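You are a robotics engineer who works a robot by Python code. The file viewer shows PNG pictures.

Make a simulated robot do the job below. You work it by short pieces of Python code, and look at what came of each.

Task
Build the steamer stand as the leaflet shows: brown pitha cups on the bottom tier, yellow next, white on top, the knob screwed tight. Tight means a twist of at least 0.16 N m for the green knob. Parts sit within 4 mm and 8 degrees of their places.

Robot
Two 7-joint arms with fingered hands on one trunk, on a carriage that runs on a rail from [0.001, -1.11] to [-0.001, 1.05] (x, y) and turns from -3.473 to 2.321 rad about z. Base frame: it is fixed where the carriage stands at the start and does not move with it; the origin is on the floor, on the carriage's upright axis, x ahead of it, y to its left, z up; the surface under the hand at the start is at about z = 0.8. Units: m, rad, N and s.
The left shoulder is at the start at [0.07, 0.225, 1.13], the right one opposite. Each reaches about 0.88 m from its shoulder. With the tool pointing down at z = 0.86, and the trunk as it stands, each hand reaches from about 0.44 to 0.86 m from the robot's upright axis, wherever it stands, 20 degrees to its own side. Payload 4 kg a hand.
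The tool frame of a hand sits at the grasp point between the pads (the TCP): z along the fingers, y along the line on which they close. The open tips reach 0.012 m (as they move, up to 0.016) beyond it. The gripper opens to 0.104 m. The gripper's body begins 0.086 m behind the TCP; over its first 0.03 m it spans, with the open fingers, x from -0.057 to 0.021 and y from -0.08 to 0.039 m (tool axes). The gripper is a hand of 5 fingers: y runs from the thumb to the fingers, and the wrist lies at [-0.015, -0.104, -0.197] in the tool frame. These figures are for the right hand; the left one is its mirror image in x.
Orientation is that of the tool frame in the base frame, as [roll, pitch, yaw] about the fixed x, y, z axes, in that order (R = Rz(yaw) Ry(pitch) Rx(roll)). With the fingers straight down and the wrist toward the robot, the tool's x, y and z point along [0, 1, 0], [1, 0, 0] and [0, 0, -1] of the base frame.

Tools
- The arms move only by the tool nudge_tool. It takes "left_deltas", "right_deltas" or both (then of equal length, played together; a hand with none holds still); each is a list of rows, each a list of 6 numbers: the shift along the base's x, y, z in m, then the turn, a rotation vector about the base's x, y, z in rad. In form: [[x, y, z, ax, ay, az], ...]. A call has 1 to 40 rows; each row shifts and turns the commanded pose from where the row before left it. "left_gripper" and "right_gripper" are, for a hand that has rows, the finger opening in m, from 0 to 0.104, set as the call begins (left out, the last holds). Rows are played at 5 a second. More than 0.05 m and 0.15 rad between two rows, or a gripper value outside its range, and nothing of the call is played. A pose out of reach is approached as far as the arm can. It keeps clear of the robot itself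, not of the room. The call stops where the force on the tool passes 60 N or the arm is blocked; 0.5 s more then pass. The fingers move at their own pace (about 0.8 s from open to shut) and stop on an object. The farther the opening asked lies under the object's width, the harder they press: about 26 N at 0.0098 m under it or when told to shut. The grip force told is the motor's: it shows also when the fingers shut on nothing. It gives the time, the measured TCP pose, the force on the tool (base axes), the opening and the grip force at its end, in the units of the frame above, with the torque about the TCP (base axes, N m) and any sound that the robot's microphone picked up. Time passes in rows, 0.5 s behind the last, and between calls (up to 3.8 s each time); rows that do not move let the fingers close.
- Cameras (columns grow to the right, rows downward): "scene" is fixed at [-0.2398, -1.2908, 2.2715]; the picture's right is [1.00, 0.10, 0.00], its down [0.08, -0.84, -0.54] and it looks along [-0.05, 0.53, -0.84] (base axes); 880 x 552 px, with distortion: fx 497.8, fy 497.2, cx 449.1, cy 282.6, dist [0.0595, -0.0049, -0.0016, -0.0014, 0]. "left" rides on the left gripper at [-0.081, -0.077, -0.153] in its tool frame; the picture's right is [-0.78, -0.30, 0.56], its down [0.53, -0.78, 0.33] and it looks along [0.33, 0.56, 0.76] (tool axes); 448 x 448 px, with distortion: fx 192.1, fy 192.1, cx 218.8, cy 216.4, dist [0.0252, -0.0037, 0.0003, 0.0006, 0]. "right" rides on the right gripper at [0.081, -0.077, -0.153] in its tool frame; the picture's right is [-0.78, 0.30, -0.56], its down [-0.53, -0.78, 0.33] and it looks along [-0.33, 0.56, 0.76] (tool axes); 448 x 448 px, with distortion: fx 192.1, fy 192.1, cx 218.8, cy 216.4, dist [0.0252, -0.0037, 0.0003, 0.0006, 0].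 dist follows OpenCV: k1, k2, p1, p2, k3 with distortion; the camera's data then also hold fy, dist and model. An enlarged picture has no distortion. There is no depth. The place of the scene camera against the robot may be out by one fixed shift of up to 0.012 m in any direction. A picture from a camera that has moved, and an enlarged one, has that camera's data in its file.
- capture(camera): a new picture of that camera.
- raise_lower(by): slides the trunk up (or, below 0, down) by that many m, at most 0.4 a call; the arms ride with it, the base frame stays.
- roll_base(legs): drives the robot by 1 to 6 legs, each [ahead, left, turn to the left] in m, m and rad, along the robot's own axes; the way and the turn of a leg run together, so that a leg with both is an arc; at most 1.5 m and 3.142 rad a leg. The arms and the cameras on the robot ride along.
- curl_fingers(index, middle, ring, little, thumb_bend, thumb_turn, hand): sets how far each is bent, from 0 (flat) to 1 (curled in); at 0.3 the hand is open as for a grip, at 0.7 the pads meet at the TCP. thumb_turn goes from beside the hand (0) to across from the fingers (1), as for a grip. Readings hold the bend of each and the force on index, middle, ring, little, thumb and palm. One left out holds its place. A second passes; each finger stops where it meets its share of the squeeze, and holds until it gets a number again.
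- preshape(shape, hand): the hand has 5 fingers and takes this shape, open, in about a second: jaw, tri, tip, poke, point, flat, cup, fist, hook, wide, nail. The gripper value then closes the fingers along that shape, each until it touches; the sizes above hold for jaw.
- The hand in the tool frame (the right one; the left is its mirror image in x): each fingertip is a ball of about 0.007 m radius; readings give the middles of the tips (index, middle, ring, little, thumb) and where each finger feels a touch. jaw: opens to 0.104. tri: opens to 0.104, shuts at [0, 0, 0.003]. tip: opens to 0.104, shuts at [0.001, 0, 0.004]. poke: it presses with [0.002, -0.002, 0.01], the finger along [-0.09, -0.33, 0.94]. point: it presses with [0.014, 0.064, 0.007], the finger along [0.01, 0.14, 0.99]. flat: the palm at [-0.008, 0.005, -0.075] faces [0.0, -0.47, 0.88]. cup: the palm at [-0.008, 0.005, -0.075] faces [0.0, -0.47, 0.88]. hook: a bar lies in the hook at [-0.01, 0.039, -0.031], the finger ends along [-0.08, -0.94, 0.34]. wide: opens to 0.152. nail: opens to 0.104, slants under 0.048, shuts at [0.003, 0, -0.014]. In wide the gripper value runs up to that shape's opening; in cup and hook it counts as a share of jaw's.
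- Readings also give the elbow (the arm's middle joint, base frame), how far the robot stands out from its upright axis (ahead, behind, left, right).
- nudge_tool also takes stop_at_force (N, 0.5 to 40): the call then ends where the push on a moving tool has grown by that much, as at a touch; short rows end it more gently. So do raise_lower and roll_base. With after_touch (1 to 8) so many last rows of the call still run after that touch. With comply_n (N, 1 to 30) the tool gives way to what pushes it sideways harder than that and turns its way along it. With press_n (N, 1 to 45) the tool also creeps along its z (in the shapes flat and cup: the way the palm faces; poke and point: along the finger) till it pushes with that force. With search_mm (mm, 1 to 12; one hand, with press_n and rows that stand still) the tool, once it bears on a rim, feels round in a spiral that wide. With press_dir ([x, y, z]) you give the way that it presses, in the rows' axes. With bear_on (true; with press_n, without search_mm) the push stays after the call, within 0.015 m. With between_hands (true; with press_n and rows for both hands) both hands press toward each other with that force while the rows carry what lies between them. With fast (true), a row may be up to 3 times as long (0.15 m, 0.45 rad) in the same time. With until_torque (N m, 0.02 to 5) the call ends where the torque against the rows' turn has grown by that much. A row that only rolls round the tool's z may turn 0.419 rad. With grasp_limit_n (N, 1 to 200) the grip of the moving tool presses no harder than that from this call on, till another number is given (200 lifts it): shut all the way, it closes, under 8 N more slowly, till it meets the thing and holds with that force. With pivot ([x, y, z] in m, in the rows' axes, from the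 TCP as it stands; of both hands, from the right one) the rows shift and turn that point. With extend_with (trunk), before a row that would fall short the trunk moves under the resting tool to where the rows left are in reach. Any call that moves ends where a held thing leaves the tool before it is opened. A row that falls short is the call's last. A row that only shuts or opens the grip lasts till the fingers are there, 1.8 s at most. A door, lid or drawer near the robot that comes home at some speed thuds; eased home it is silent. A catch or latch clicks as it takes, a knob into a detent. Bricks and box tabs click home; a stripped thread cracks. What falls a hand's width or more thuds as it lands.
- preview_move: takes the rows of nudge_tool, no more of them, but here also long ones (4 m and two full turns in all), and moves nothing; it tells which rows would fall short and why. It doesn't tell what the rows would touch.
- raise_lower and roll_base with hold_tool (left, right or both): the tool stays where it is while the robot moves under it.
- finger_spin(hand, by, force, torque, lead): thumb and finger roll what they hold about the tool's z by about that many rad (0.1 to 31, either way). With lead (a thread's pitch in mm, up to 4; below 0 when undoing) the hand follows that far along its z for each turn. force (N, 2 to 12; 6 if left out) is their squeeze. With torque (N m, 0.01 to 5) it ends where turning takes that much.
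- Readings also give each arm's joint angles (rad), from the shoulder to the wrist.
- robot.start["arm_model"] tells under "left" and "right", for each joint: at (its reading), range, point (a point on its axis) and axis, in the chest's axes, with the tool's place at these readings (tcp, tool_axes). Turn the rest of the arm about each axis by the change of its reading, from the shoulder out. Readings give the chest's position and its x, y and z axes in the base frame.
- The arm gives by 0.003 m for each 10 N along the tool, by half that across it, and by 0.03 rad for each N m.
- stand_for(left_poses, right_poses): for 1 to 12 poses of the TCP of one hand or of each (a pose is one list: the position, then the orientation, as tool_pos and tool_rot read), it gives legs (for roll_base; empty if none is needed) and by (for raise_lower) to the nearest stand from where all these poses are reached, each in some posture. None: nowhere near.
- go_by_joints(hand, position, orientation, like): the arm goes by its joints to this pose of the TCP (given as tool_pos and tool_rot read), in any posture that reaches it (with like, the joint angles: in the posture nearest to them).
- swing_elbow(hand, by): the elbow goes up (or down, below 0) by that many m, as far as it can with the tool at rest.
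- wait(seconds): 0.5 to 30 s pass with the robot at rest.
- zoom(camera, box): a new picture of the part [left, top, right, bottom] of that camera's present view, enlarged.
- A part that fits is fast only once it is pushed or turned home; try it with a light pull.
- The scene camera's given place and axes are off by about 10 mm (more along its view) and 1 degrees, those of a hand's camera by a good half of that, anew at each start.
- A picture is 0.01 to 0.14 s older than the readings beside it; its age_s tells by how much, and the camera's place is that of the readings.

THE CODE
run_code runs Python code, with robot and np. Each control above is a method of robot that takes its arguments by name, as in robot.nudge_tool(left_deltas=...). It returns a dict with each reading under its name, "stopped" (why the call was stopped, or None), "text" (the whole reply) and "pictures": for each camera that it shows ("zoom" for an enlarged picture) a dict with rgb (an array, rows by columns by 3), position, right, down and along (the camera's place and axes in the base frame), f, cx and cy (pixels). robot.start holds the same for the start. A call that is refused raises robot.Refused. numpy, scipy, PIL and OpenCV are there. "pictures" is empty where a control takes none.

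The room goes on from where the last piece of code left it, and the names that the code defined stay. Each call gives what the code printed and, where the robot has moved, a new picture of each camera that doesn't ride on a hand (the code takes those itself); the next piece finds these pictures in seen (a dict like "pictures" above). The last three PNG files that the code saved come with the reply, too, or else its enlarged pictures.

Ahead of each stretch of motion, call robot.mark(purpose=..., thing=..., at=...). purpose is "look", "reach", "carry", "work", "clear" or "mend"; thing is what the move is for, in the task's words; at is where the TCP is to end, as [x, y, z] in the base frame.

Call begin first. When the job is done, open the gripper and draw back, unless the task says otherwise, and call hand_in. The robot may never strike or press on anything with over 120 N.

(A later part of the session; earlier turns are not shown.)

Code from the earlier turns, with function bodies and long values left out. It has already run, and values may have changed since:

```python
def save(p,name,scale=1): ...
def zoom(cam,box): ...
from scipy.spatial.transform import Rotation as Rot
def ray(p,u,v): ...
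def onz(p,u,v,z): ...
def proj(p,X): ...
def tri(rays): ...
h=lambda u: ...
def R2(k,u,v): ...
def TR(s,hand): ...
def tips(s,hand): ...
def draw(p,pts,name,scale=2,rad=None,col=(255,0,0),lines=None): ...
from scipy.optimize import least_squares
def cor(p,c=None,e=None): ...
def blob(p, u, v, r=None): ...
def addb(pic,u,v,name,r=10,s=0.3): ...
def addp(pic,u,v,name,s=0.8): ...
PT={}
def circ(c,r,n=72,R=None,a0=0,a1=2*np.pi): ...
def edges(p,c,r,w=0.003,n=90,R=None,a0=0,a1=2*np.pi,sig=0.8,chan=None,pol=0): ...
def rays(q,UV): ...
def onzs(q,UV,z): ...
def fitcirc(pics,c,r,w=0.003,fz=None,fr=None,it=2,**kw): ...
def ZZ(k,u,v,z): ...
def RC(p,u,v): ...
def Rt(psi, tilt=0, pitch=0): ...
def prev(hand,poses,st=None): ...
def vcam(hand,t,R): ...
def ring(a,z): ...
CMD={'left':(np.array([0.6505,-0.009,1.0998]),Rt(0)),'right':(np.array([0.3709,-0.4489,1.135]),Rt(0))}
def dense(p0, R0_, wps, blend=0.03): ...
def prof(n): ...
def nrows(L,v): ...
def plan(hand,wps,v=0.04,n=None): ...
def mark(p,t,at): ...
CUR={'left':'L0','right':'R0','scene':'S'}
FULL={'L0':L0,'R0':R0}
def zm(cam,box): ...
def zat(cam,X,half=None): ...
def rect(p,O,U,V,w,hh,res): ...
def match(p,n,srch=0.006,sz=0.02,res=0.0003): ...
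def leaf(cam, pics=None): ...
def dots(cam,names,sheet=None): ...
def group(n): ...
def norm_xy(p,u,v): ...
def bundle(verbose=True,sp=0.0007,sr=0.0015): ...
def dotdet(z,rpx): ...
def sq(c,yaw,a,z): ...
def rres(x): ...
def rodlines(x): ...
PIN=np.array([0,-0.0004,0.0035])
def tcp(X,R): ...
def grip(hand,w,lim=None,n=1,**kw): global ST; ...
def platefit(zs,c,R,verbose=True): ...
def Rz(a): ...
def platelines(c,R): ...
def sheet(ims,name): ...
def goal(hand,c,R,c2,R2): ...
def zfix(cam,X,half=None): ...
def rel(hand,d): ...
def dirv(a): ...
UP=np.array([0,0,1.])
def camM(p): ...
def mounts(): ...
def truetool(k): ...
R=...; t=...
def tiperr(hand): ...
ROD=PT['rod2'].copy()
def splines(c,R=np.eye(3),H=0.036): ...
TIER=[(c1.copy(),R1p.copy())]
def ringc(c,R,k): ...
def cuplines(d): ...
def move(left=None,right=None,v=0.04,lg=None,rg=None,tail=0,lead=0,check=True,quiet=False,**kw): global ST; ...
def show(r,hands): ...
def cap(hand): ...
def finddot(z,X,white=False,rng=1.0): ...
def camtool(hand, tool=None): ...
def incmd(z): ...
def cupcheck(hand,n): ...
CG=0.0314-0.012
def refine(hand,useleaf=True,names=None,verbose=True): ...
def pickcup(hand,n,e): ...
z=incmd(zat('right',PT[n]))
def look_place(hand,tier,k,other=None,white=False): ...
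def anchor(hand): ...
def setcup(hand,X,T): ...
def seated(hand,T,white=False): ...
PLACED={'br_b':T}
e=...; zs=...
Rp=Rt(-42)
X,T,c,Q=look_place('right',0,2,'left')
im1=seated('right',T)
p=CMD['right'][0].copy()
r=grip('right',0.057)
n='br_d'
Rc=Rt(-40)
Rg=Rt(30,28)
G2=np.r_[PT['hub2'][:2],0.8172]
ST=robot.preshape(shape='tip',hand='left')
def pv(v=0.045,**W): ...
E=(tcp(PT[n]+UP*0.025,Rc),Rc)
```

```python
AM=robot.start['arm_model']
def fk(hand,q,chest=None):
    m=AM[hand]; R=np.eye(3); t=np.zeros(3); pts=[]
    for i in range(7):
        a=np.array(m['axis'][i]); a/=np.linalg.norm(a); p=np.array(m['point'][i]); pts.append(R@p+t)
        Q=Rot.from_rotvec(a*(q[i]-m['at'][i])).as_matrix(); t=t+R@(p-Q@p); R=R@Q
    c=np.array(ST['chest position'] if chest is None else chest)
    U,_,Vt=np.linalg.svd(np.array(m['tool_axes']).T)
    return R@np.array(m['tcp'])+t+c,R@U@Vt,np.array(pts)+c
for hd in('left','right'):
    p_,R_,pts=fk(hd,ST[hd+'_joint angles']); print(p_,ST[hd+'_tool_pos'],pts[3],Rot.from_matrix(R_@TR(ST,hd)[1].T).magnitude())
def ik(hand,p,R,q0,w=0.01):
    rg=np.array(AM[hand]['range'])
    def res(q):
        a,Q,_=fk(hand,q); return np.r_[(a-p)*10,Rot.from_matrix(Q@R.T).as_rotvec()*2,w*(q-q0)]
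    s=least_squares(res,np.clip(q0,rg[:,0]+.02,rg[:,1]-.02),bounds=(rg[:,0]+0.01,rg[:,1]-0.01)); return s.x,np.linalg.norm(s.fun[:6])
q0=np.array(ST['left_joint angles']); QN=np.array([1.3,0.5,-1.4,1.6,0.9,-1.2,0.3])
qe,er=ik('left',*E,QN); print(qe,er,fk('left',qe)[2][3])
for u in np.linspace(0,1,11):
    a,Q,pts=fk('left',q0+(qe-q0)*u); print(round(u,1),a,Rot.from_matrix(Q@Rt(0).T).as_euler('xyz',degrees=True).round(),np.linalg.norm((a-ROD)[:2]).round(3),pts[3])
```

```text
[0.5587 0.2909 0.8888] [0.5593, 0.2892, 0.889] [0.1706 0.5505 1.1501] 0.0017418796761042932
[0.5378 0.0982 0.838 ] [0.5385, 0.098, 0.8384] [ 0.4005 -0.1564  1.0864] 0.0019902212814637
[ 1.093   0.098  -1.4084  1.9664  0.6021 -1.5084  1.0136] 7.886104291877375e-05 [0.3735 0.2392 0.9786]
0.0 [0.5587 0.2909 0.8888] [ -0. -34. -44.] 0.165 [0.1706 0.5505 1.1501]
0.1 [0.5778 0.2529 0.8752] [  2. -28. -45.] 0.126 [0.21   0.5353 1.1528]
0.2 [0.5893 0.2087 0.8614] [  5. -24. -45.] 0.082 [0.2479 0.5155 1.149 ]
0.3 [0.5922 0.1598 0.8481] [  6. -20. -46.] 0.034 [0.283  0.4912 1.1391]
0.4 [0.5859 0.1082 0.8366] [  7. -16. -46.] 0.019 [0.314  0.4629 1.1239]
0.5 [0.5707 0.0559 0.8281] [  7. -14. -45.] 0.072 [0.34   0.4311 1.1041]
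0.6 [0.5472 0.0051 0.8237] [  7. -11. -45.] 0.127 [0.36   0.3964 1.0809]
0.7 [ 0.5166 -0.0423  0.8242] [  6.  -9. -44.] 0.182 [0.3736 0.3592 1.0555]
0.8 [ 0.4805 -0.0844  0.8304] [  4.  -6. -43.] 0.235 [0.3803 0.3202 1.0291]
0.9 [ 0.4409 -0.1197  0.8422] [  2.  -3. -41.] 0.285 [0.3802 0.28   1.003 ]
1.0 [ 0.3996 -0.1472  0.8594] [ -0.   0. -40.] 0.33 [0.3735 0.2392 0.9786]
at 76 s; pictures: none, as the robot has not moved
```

```python
def jpath(hand,q0,q1):
    out=[]
    for u in np.linspace(0,1,21):
        a,Q,pts=fk(hand,q0+(q1-q0)*u); sx=-1 if hand=='left' else 1
        P=a+np.array([[0,0.065,0.01],[0,-0.065,0.01],[0.024*sx,0.04,-0.06],[-0.058*sx,0.04,-0.06],[0.081*sx,-0.077,-0.153]])@Q.T
        out.append((np.linalg.norm((P-ROD)[:,:2],axis=1).min(),P[:,2].min(),*a))
    return np.array(out)
for tgt,psi in [([0.44,0.20,0.95],-35),([0.42,0.15,0.95],-35),([0.40,0.10,0.95],-35),([0.40,0.15,0.95],-25)]:
    q1,er=ik('left',np.array(tgt),Rt(psi),np.array([1.3,0.9,-1.5,2.0,0.8,-1.0,0.6])); o=jpath('left',q0,q1)
    print(tgt,q1,round(er,4),'clear',o[:,0].min().round(3),'zmin',o[:,1].min().round(3),o[10,2:],fk('left',q1)[2][3])
```

```text
[0.44, 0.2, 0.95] [ 1.4324  1.255  -1.3607  2.3317  1.2852 -1.084   0.5269] 0.0 clear 0.05 zmin 0.844 [0.5593 0.2307 0.9333] [0.1934 0.5427 1.1192]
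[0.42, 0.15, 0.95] [ 1.4447  1.1167 -1.371   2.4111  1.1757 -1.1732  0.7453] 0.0 clear 0.012 zmin 0.844 [0.5481 0.1912 0.9322] [0.2357 0.5226 1.1152]
[0.4, 0.1, 0.95] [ 1.4522  0.939  -1.3804  2.4589  1.085  -1.2879  0.9494] 0.0 clear 0.014 zmin 0.844 [0.5383 0.1525 0.928 ] [0.2854 0.4884 1.1103]
[0.4, 0.15, 0.95] [ 1.4604  1.0935 -1.3817  2.5033  1.0799 -1.3058  1.0171] 0.0188 clear 0.013 zmin 0.844 [0.5352 0.1799 0.9303] [0.2428 0.5186 1.1168]
at 76 s; pictures: none, as the robot has not moved
```

```python
tgt=np.array([0.45,0.27,0.96]); q1,er=ik('left',tgt,Rt(-33),np.array([1.3,0.9,-1.5,2.0,0.8,-1.0,0.6])); o=jpath('left',q0,q1); print(q1,er,o[:,0].min(),o[:,1].min())
assert o[:,0].min()>0.09
mark('reach','second plate',tcp(G2,Rg))
r=move(right=[(p+UP*0.045+dirv(214)*0.005,None,0.02),(p+UP*0.08+dirv(245)*0.10,Rt(-30),0.05),([0.58,-0.3,0.93],Rt(15,15),0.1),(tcp(G2+UP*0.05,Rg),Rg)],v=0.045)
mark('reach','brown pitha cup',tcp(PT[n]-UP*CG,Rc))
r=robot.go_by_joints(hand='left',position=[float(x) for x in tgt],orientation=[float(x) for x in Rot.from_matrix(Rt(-33)).as_euler('xyz')],like=[float(x) for x in q1]); ST=r
CMD['left']=(tgt,Rt(-33)); show(r,['left']); print(r['left_joint angles'])
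r=move(left=[([0.43,0.12,0.95],Rt(-35),0.06),([0.40,-0.11,0.90],Rc,0.04),E],lg=0.06,v=0.045)
print(r['left_fingertips'],r['left_joint angles'])
cap('left'); e=refine('left'); cap('right'); refine('right')
zs=zat('scene',T)
sheet([im1,draw(cor(zs),None,None,lines=cuplines(T+UP*0.0314))[100:996,430:1326],draw(cor(zat('left',PT[n],45)),None,None,lines=cuplines(PT[n])),draw(cor(FULL[CUR['left']]),None,None)],'a.png')
```

```text
[ 1.4349  1.4235 -1.3366  2.2451  1.4469 -1.0364  0.2851] 8.1305311505291e-05 0.11718756725134247 0.844148092177333
right [ 0.6269 -0.4733  0.871 ] err [-0.3 -2.4  0.7] F [-0.1, -0.1, 0.7] T [0.02, 0.0, -0.02] open 0.06 grip 0.0 [0.1, 0.0, 0.1, 0.0, 0.0, 0.0] elbow [0.3169, -0.4602, 1.0815]
left [0.4499 0.2706 0.9613] err [-0.1  0.6  1.3] F [-0.6, -0.3, -0.7] T [0.01, 0.03, 0.0] open 0.0988 grip 0.1 [0.0, 0.0, 0.1, 0.0, 0.0, 0.0] elbow [0.1392, 0.5555, 1.1258]
[1.388, 1.422, -1.276, 2.244, 1.45, -1.052, 0.279]
left [ 0.3989 -0.1482  0.8594] err [-0.7 -1.   0. ] F [-0.2, -0.2, 1.0] T [0.02, 0.03, 0.02] open 0.0608 grip 0.0 [0.1, 0.1, 0.0, 0.1, 0.1, 0.1] elbow [0.4014, 0.2429, 1.0389]
[[-0.0005, 0.0371, 0.0043], [0.0086, -0.0039, -0.0469], [0.0263, -0.0073, -0.0552], [0.0371, -0.008, -0.0618], [-0.0007, -0.039, 0.0034]] [1.29, 0.11, -1.569, 1.965, 0.714, -1.393, 1.18]
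L8 12 ['br_a', 'br_d', 'w_a', 'w_b', 'y_a'] true-cmd [-1.1 -1.5  0.9] [0.004 0.005 0.004]
dropped ['y_b']
R16 26 ['w_b', 'y_c', 'y_d'] true-cmd [-0.8 -2.1  0.5] [-0.002 -0.003  0.004]
at 86 s; pictures: scene, a.png
```

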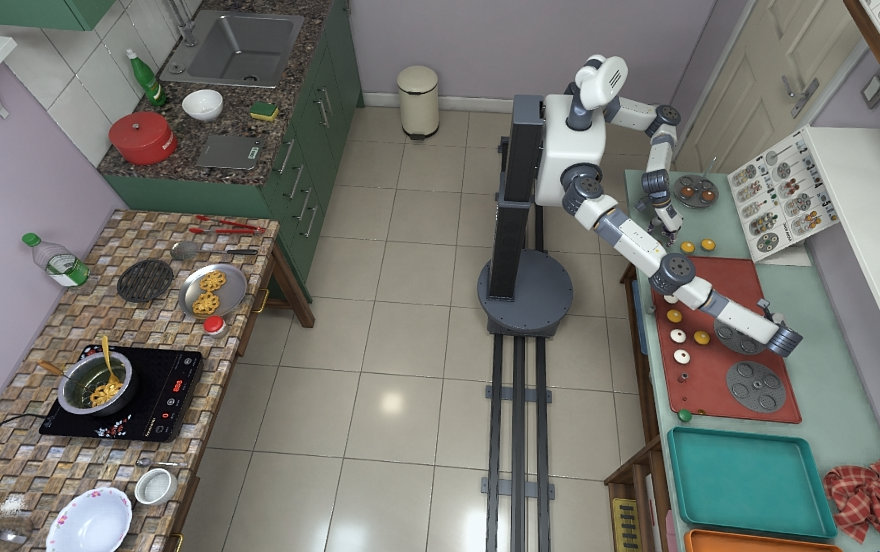

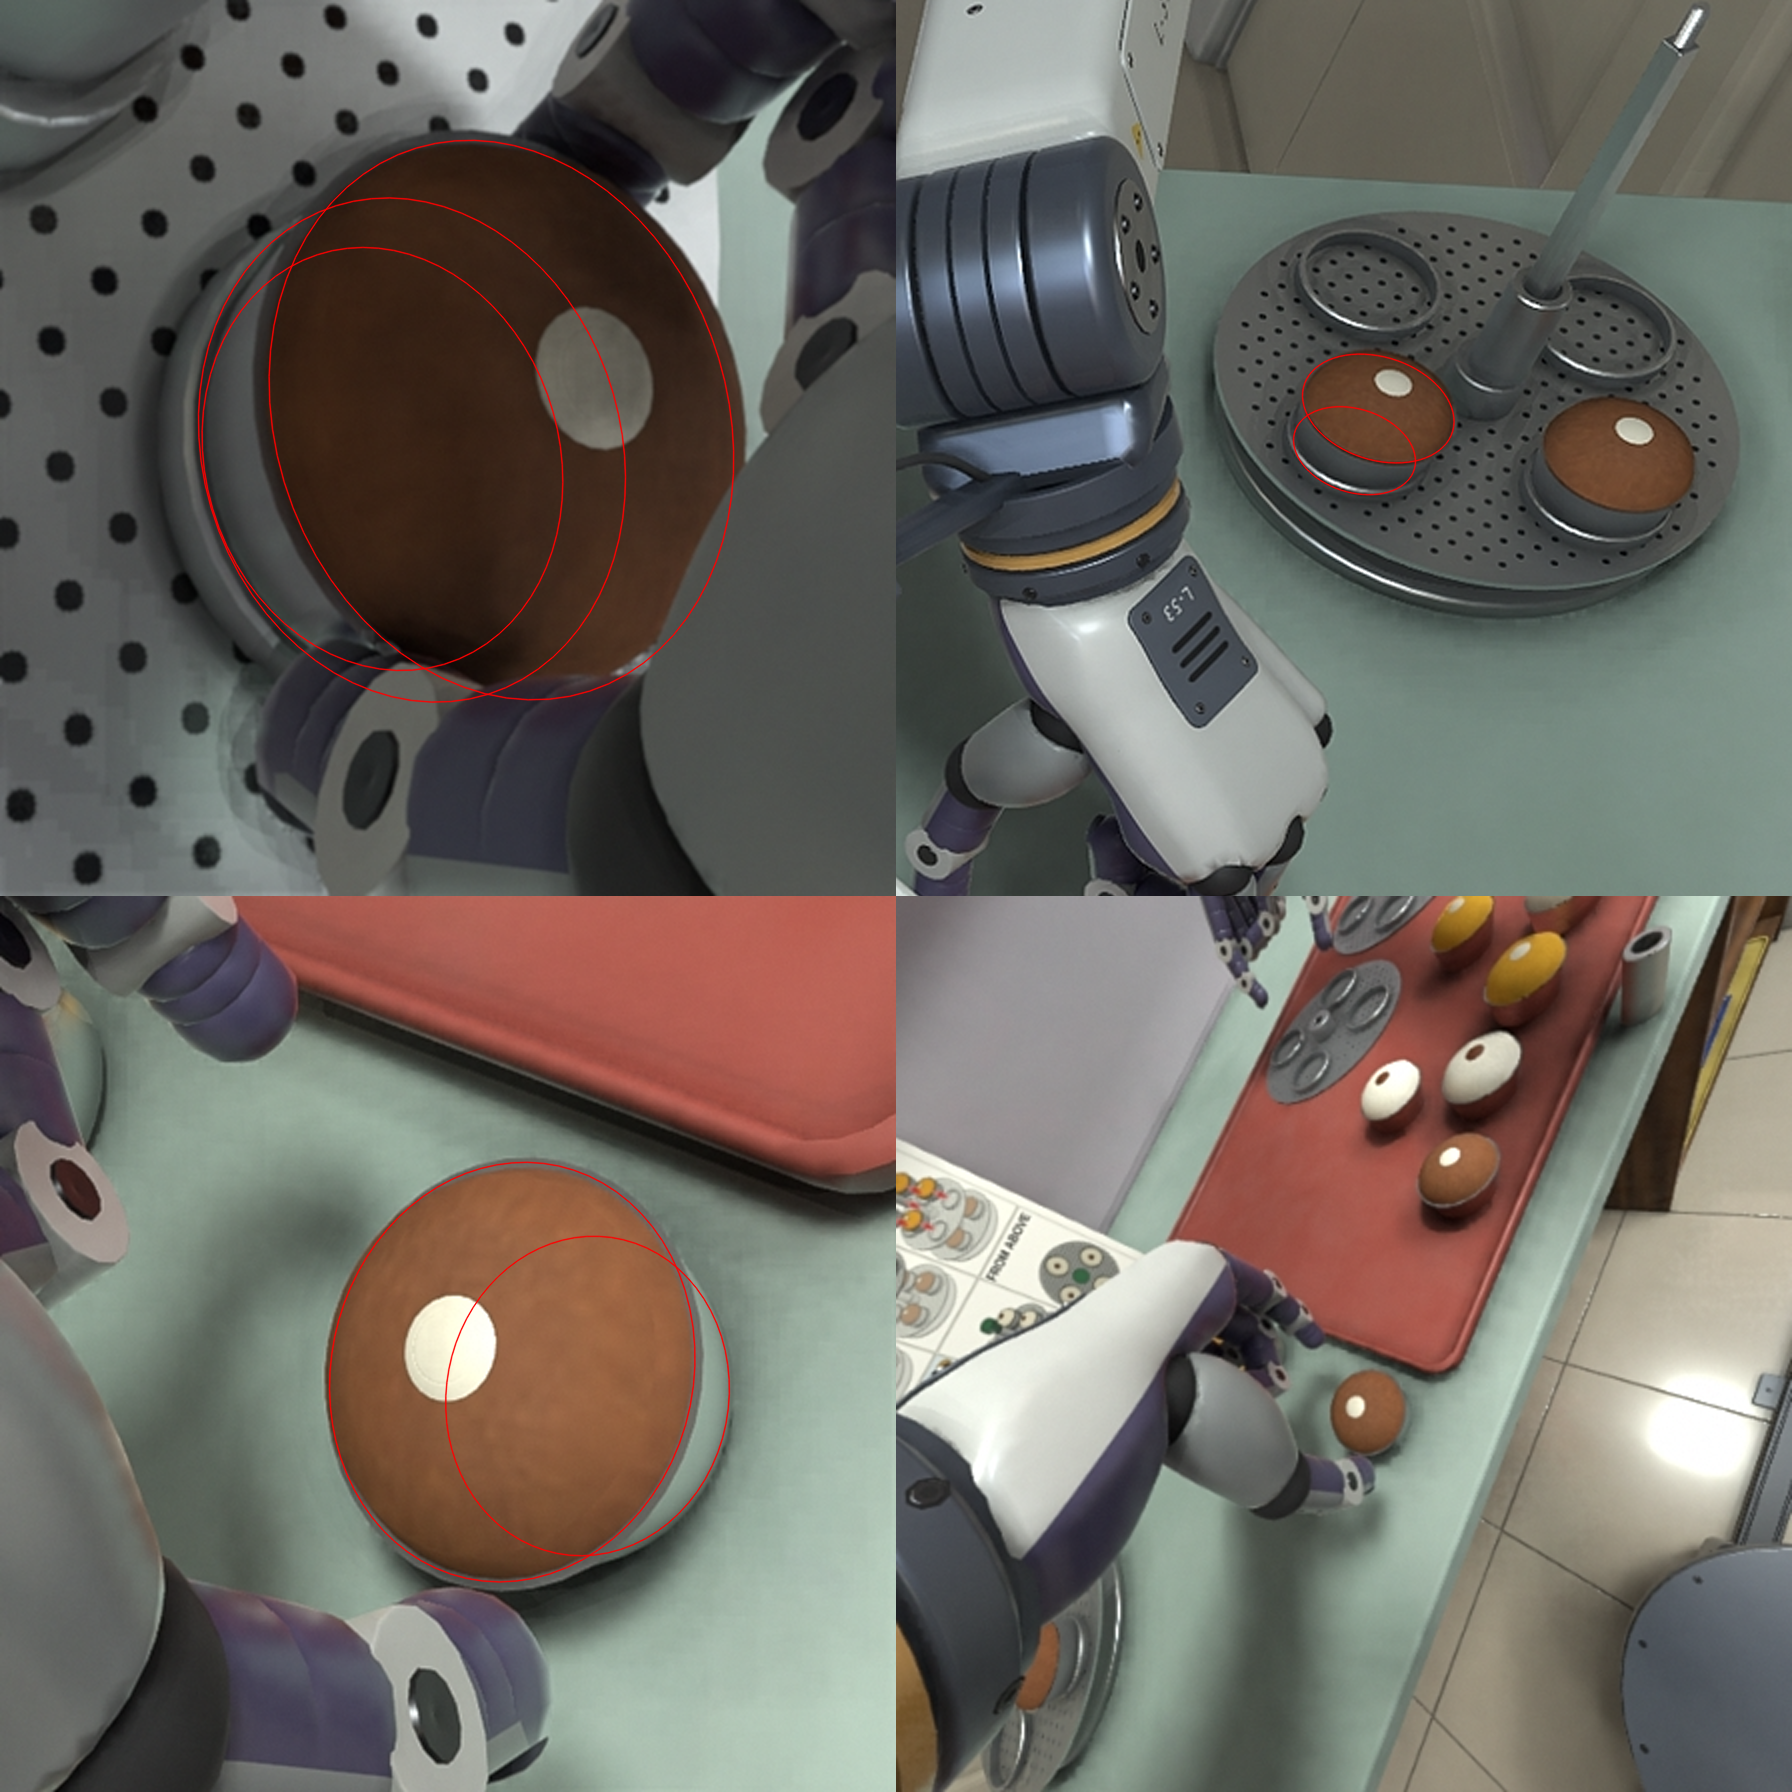

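```python
sd=bundle(False); mounts(); e=truetool(CUR['left'])[0]-CMD['left'][0]; print(e)
r=pickcup('left',n,e)
T=ringc(*TIER[0],0); Rp=Rt(-48)
mark('carry','brown pitha cup',tcp(T+UP*0.012,Rp))
p=CMD['left'][0]
def far_in(T,Rp,z): return [([0.455,0.15,z],Rt(-40),0.07),([0.56,0.235,z],Rt(-45),0.05),(tcp(T+[0.015,0.035,0.05],Rp),Rp,0.03),(tcp(T+UP*0.026,Rp),Rp)]
r=move(left=[(p+UP*0.06,None,0.035)]+far_in(T,Rp,0.905),v=0.045)
print(r['left_joint angles'])
X,T,c,Q=look_place('left',0,0)
```

```text
[-0.0011 -0.0016  0.0004]
left [ 0.4012 -0.1447  0.8158] err [0.8 1.  1.2] F [0.2, 0.0, -0.1] T [-0.03, 0.04, 0.03] open 0.0608 grip 0.2 [0.0, 0.0, 0.1, 0.0, 0.0, 0.1] elbow [0.3881, 0.2453, 1.0114]
left [ 0.4011 -0.1449  0.8159] err [0.7 0.8 1.3] F [0.0, 0.1, -0.3] T [-0.01, -0.01, 0.03] open 0.0389 grip 7.8 [7.1, 0.1, 0.1, 0.0, 7.1, 0.1] elbow [0.3881, 0.2453, 1.0114]
[-0.0002, 0.0245, 0.0042] [0.0003, -0.0289, 0.0031]
left [0.6265 0.1559 0.854 ] err [ 0.3 -0.6  1.3] F [0.2, -0.2, -0.7] T [0.02, 0.03, -0.01] open 0.0372 grip 7.8 [7.1, 0.0, 0.0, 0.1, 7.1, 0.0] elbow [0.3222, 0.4505, 1.072]
[1.346, 0.773, -1.466, 1.534, 1.473, -0.869, -0.103]
L9 20 ['y_c'] true-cmd [-0.7 -1.1  0.9] [0.001 0.001 0.003]
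plate [0.5825 0.1279 0.8236] normal [-0.0013 -0.001   1.    ] yaw 33.35 n [122] med px 0.03
dot-pin [-1.1 -0.6  0. ] area 0.82 dot-ring [-1.6 -1.3 45.7]
at 93 s; pictures: scene, a.png
```

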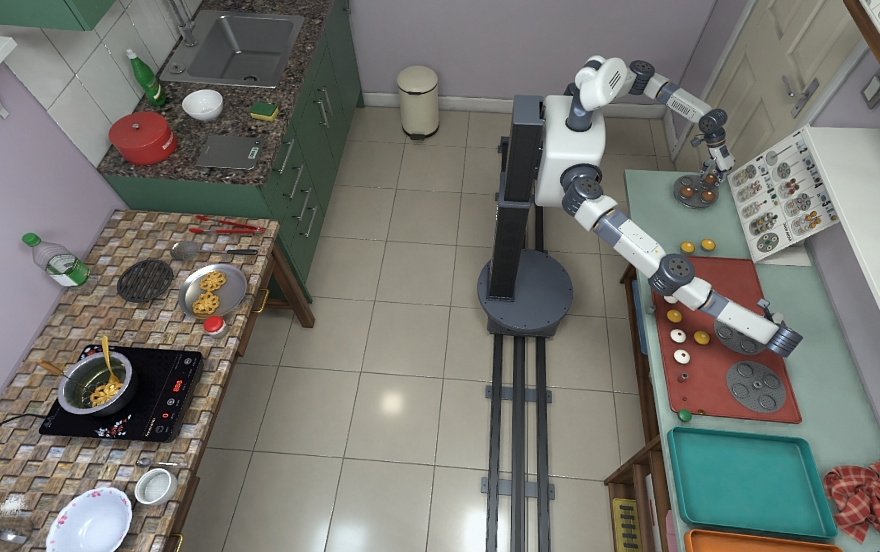

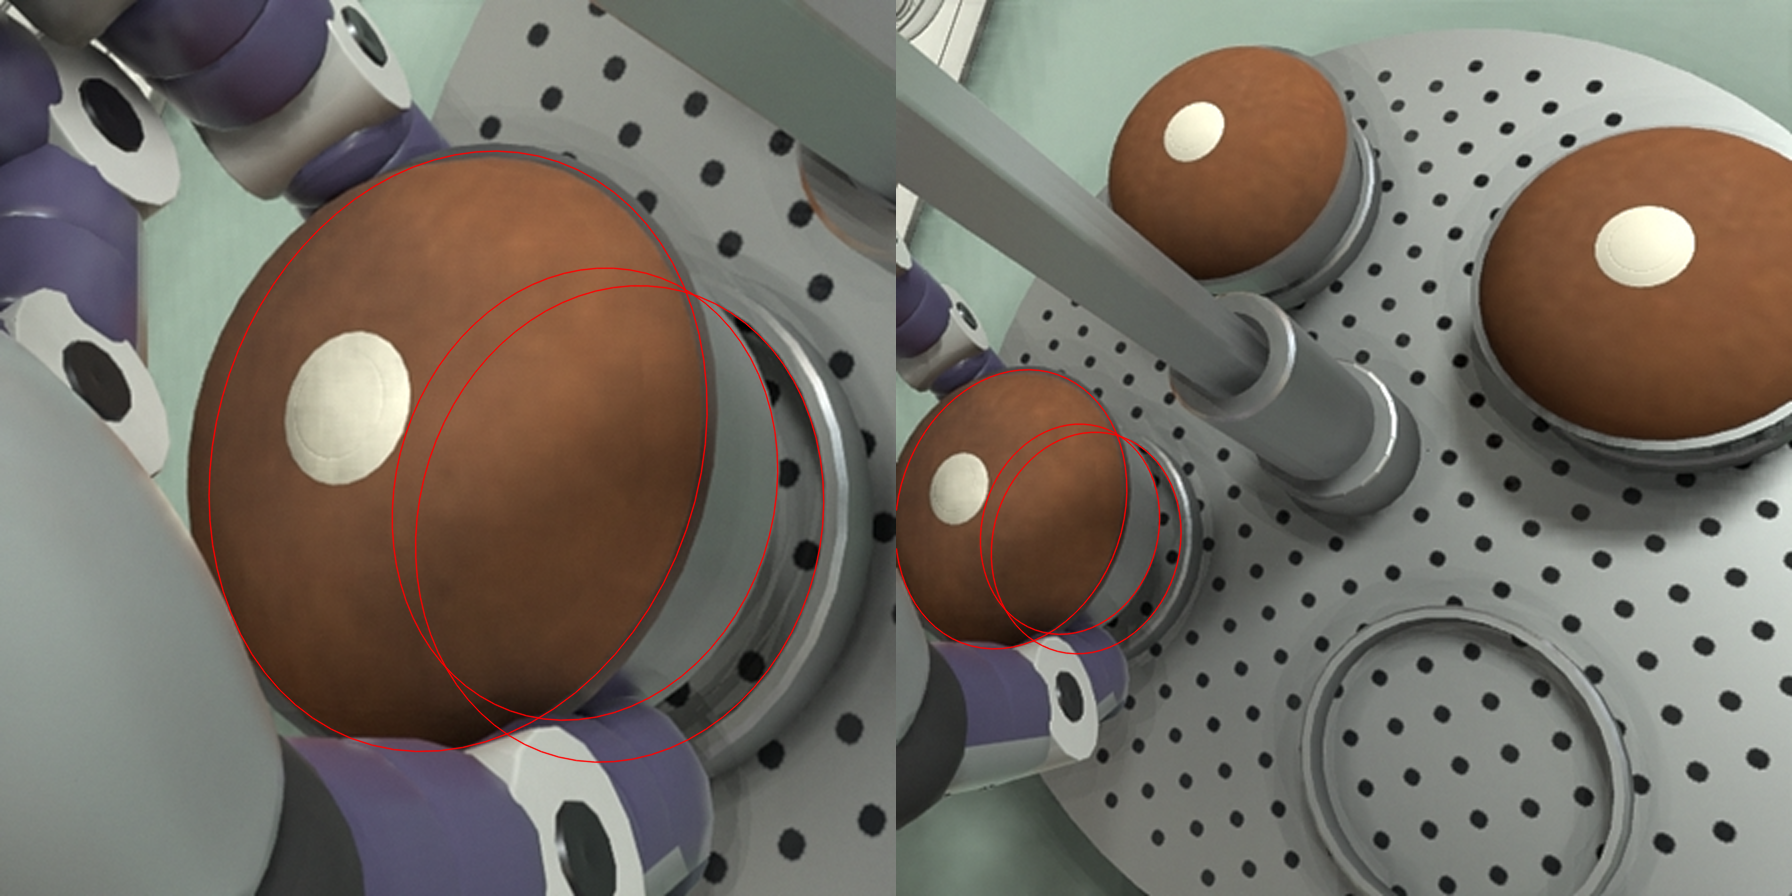

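```python
r=setcup('left',X,T); PLACED['br_d']=T
im1=seated('left',T)
assert not r['stopped']
p=CMD['left'][0].copy()
mark('clear','brown pitha cup',p+UP*0.045)
r=grip('left',0.058)
n='br_a'; Rc=Rt(-42)
mark('reach','brown pitha cup',tcp(PT[n]-UP*CG,Rc))
def far_out(p,z): return [(p+UP*0.045+dirv(34)*0.005,None,0.02),([0.61,0.225,z],Rt(-45),0.04),([0.53,0.235,z],Rt(-43),0.05),([0.445,0.14,z],Rt(-40),0.07)]
r=move(left=far_out(p,0.91)+[(tcp(PT[n]+UP*0.06+[0,0.04,0],Rc),Rc,0.04),(tcp(PT[n]+UP*0.025,Rc),Rc)],v=0.045)
cap('left'); e=refine('left')
zs=zat('scene',T)
sheet([im1,draw(cor(zs),None,None,lines=cuplines(T+UP*0.0314))[100:996,430:1326],draw(cor(zat('left',PT[n],45)),None,None,lines=cuplines(PT[n])),draw(cor(FULL[CUR['left']]),None,None)],'a.png')
```

```text
left [0.6285 0.1578 0.8386] err [ 1.4  1.1 -0.3] F [-0.6, -0.1, 0.4] T [0.02, 0.01, 0.03] open 0.0372 grip 7.5 [7.2, 0.0, 0.0, 0.0, 7.0, 0.1] elbow [0.3186, 0.4454, 1.0661]
left [0.6285 0.1578 0.8386] err [ 1.4  1.1 -0.3] F [0.5, -0.1, -0.1] T [-0.02, 0.0, -0.02] open 0.0602 grip 0.1 [0.0, 0.0, 0.0, 0.1, 0.1, 0.1] elbow [0.3186, 0.4454, 1.0661]
[-0.0003, 0.0364, 0.0037] [-0.0003, -0.0373, 0.0029]
left [ 0.4069 -0.2945  0.865 ] err [ 2.   2.8 -0.6] F [0.5, 0.6, -0.1] T [-0.01, 0.0, 0.01] open 0.0602 grip 0.0 [0.1, 0.0, 0.0, 0.1, 0.0, 0.0] elbow [0.3818, 0.1041, 1.0567]
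dropped ['y_c']
L10 8 ['br_a', 'w_a', 'w_b', 'w_c', 'w_d', 'y_a', 'y_b', 'y_d'] true-cmd [ 0.8  0.  -0.5] [-0.002  0.002  0.005]
at 100 s; pictures: scene, a.png
```

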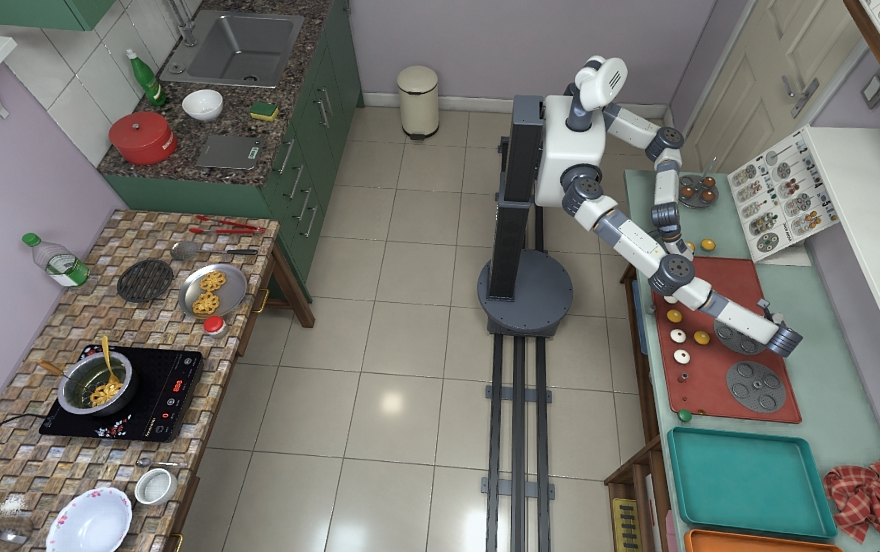

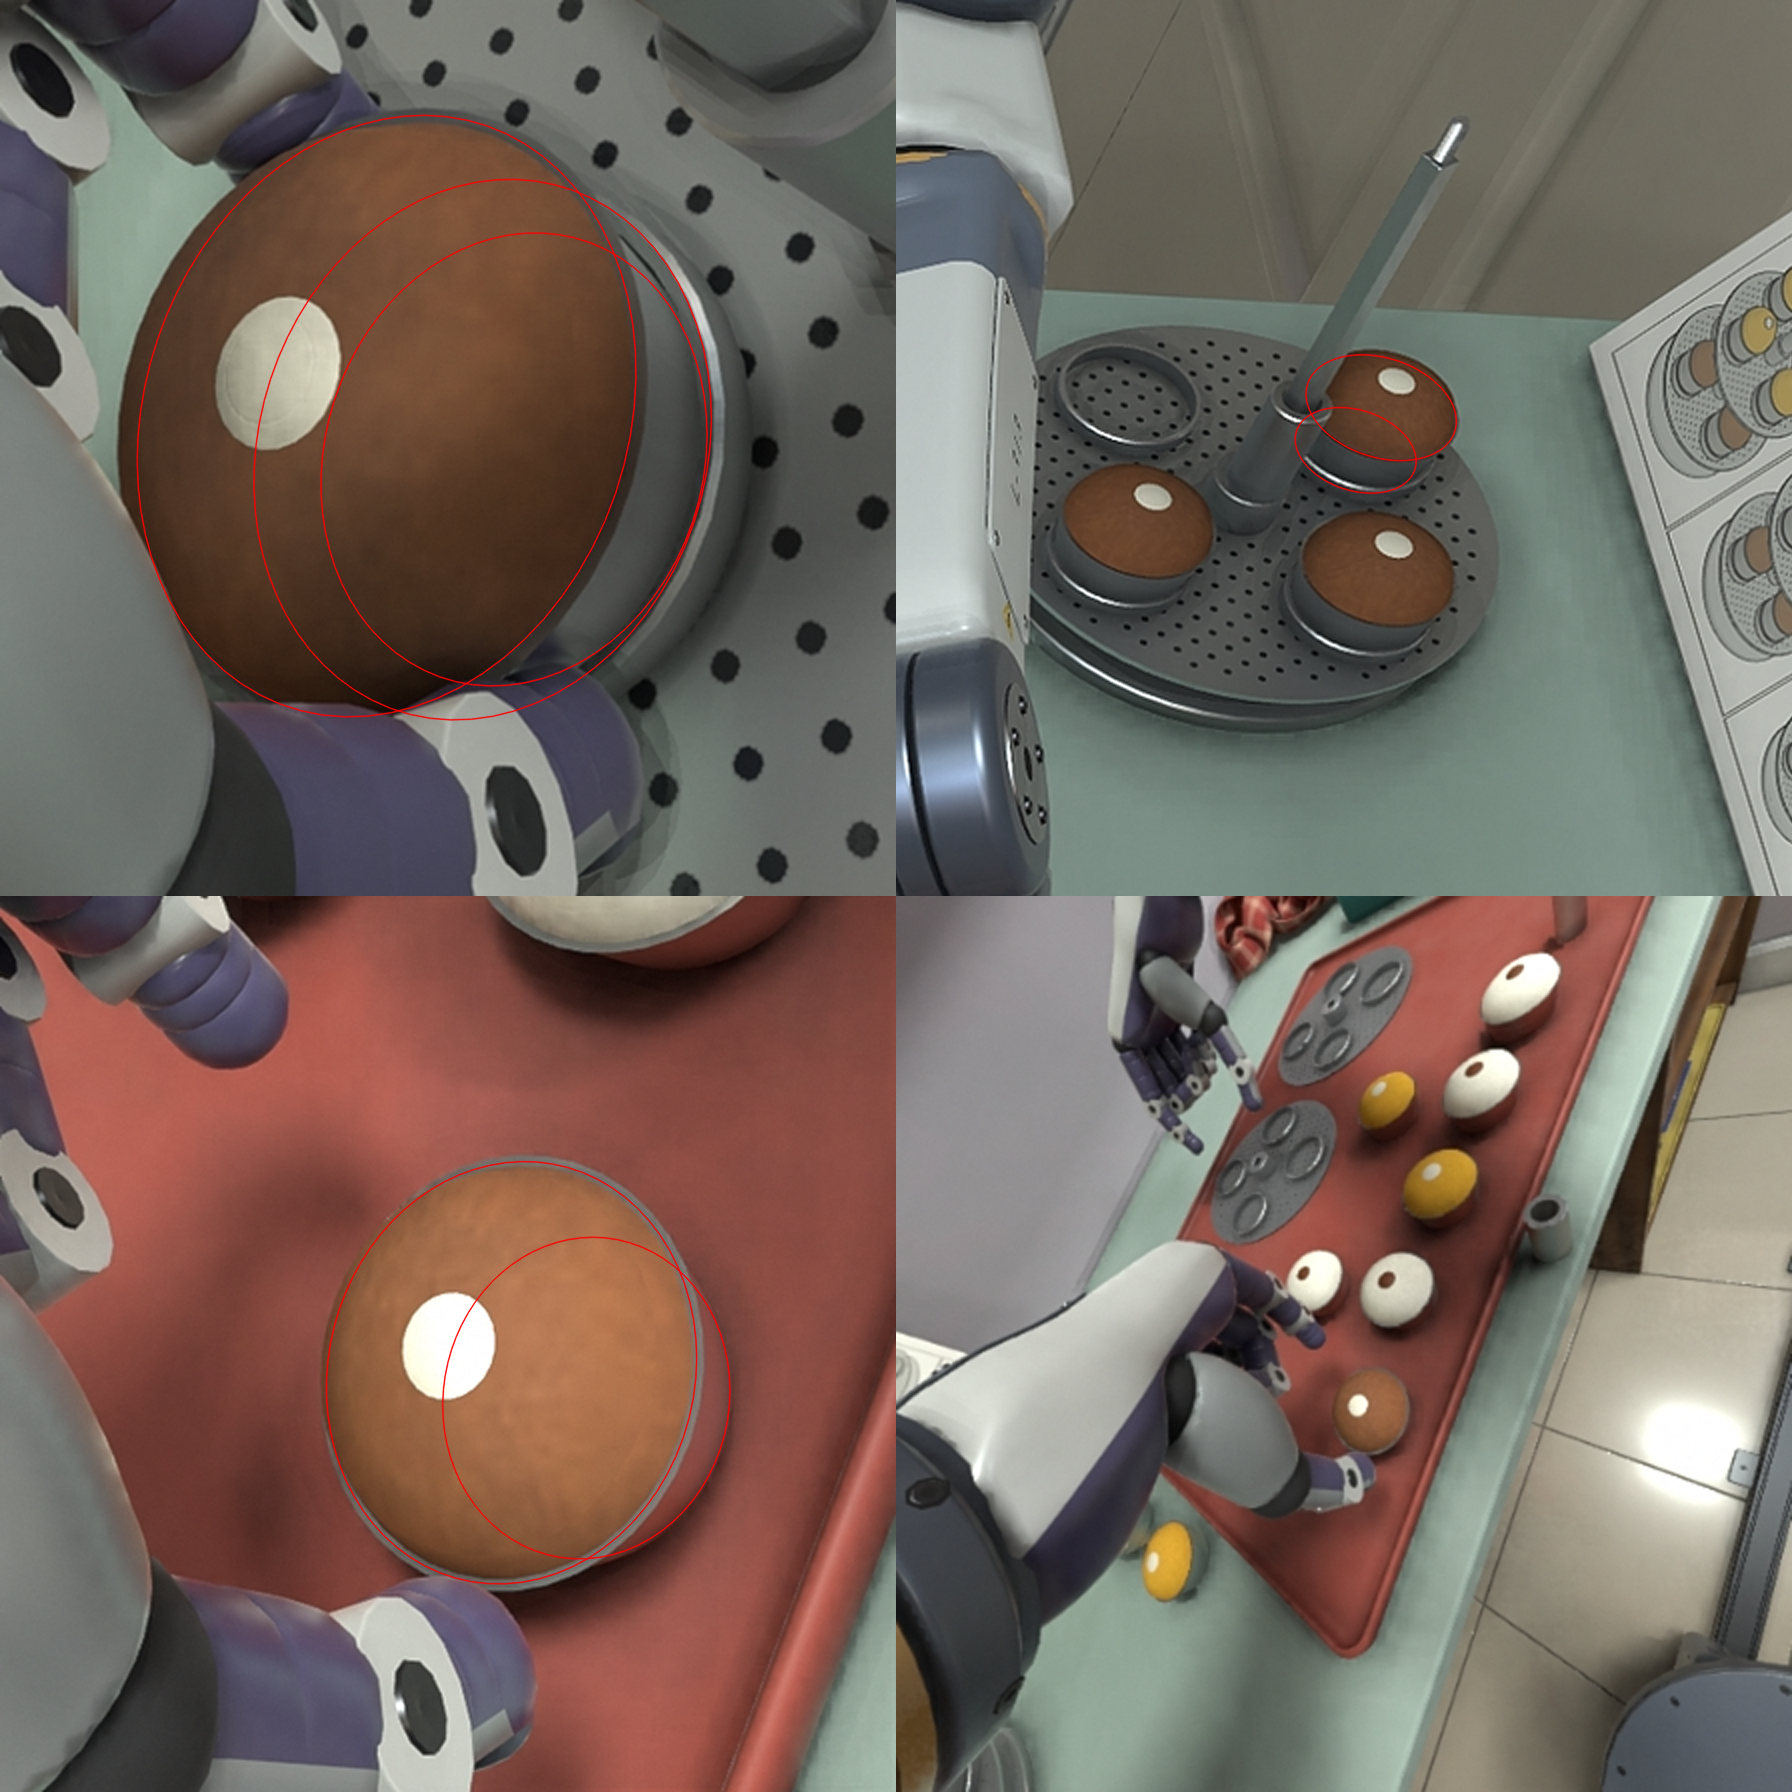

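```python
r=pickcup('left',n,e)
cap('right'); er=refine('right')
zp=zat('right',np.r_[PT['hub2'][:2],0.8077],66); c2,R2p=platefit([zp],np.r_[PT['hub2'][:2],0.8075],Rz(11.4))
G2=c2+UP*0.0102
T=ringc(*TIER[0],1); Rp=Rt(24)
mark('carry','brown pitha cup',tcp(T+UP*0.012,Rp))
p=CMD['left'][0]
def left_in(T,Rp,z): return [([0.45,0.10,z],Rt(0),0.08),(tcp(T+[-0.045,0.035,0.055],Rp),Rp,0.035),(tcp(T+UP*0.026,Rp),Rp)]
anchor('right')
r=move(left=[(p+UP*0.06,None,0.035)]+left_in(T,Rp,0.905),right=[(tcp(G2+UP*0.035,Rg),Rg,0.01),(tcp(G2,Rg),Rg)],rg=0.035,v=0.045)
print(r['left_joint angles'])
X,T,c,Q=look_place('left',0,1)
cap('right'); er=refine('right'); z=zat('right',G2,45); c2,R2p=platefit([z],c2,R2p); t,R=truetool(CUR['right']); print((t+R@PIN-c2)*1000)
draw(cor(z),None,'b.png',lines=platelines(c2,R2p))
```

```text
left [ 0.4055 -0.2969  0.8201] err [ 1.4  0.4 -1.6] F [-0.3, 0.5, 0.2] T [0.0, 0.0, 0.0] open 0.0602 grip 0.0 [0.1, 0.0, 0.1, 0.1, 0.1, 0.0] elbow [0.3691, 0.1046, 1.0237]
left [ 0.4054 -0.2968  0.8202] err [ 1.3  0.5 -1.5] F [0.2, 0.3, -0.1] T [0.0, -0.01, -0.01] open 0.0388 grip 7.6 [7.3, 0.0, 0.0, 0.1, 7.1, 0.1] elbow [0.3691, 0.1046, 1.0237]
[0.0003, 0.0248, 0.0042] [-0.0001, -0.0294, 0.0031]
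dropped ['y_b']
R17 26 ['w_b', 'y_c', 'y_d'] true-cmd [-1.2 -2.8  0.2] [-0.001 -0.003  0.004]
plate [ 0.6259 -0.4699  0.8081] normal [ 0.0003 -0.0002  1.    ] yaw 11.07 n [186] med px 0.03
Traceback (most recent call last):
  File "code43", line 10, in <module>
    r=move(left=[(p+UP*0.06,None,0.035)]+left_in(T,Rp,0.905),right=[(tcp(G2+UP*0.035,Rg),Rg,0.01),(tcp(G2,Rg),Rg)],rg=0.035,v=0.045)
  File "code32", line 12, in move
    if not t.startswith('every row is in reach'): raise RuntimeError(t)
                                                  ^^^^^^^^^^^^^^^^^^^^^
RuntimeError: right hand would fall short: row 16 (row 16: joint 4 at its end (1 is at the shoulder); short by 0.003 m and 0.0 rad; the last pose is in reach with the trunk moved by -0.05 m; with extend_with the robot looks for a place from which the rows are in reach)
left fingertips at the last pose, as now bent (base frame): [[0.579, 0.183, 0.848], [0.549, 0.179, 0.906], [0.539, 0.193, 0.913], [0.535, 0.203, 0.919], [0.529, 0.161, 0.849]]
right fingertips at the last pose, as now bent (base frame): [[0.657, -0.451, 0.818], [0.639, -0.498, 0.859], [0.645, -0.515, 0.858], [0.65, -0.527, 0.858], [0.594, -0.488, 0.819]]
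at 104 s; pictures: scene, 445_zoom.png, 446_zoom.png, 447_zoom.png
```

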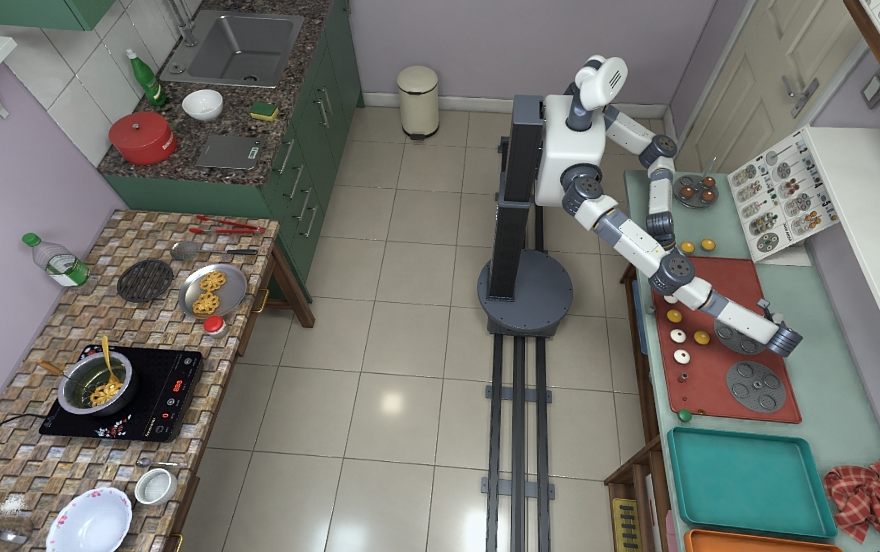

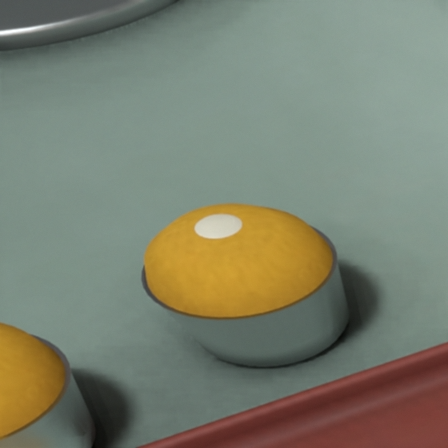

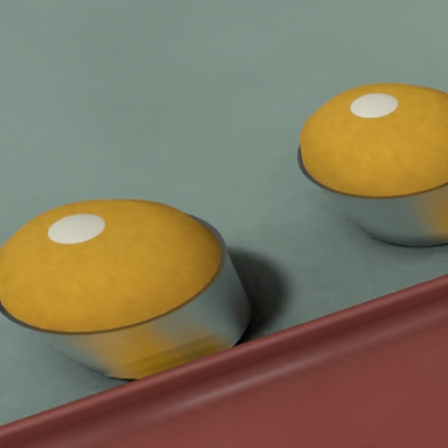

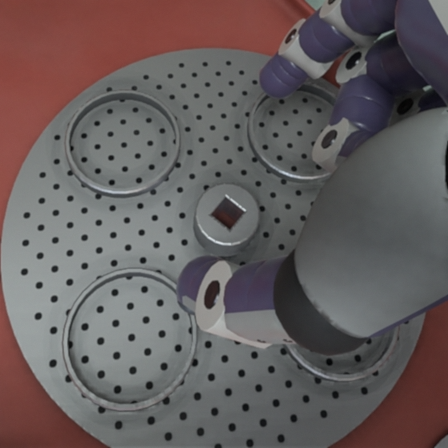

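```python
Rg=Rt(-15,28)
r=move(left=[(p+UP*0.06,None,0.035)]+left_in(T,Rp,0.905),right=[(tcp(G2+UP*0.03,Rg),Rg,0.008),(tcp(G2,Rg),Rg)],rg=0.035,v=0.045)
print(r['left_joint angles'])
X,T,c,Q=look_place('left',0,1)
cap('right'); er=refine('right'); z=zat('right',G2,45); c2,R2p=platefit([z],c2,R2p); t,R=truetool(CUR['right']); print((t+R@PIN-c2)*1000)
draw(cor(z),None,'b.png',lines=platelines(c2,R2p))
```

```text
left [0.5567 0.1739 0.8521] err [ 2.2  2.4 -0.5] F [-0.4, -0.2, 0.2] T [-0.01, 0.0, 0.0] open 0.0378 grip 7.9 [7.4, 0.0, 0.1, 0.0, 7.3, 0.0] elbow [0.3228, 0.4365, 1.0364]
right [ 0.6257 -0.4693  0.8202] err [-0.1  2.3 -1.2] F [0.7, 0.1, -0.4] T [0.02, 0.02, -0.03] open 0.0361 grip 0.0 [0.0, 0.1, 0.0, 0.1, 0.5, 0.0] elbow [0.194, -0.5409, 1.0967]
[1.213, 0.724, -1.384, 1.958, 0.658, -1.644, 1.58]
L11 10 [] true-cmd [ 2.6  0.4 -0.5] [0.002 0.002 0.   ]
plate [0.5828 0.1278 0.8234] normal [-0.0014 -0.0012  1.    ] yaw 33.33 n [124] med px 0.03
dot-pin [-0.7 -0.1  0. ] area 0.66 dot-ring [ 1.7  0.6 44.6]
R18 0 [] true-cmd [1.8 1.6 0.2] [ 0.001 -0.002 -0.002]
plate [ 0.6273 -0.4693  0.8082] normal [-0.0027 -0.0016  1.    ] yaw 10.97 n [88] med px 0.04
[ 0.3533  0.9611 10.2989]
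at 108 s; pictures: scene, a.png, b.png
```

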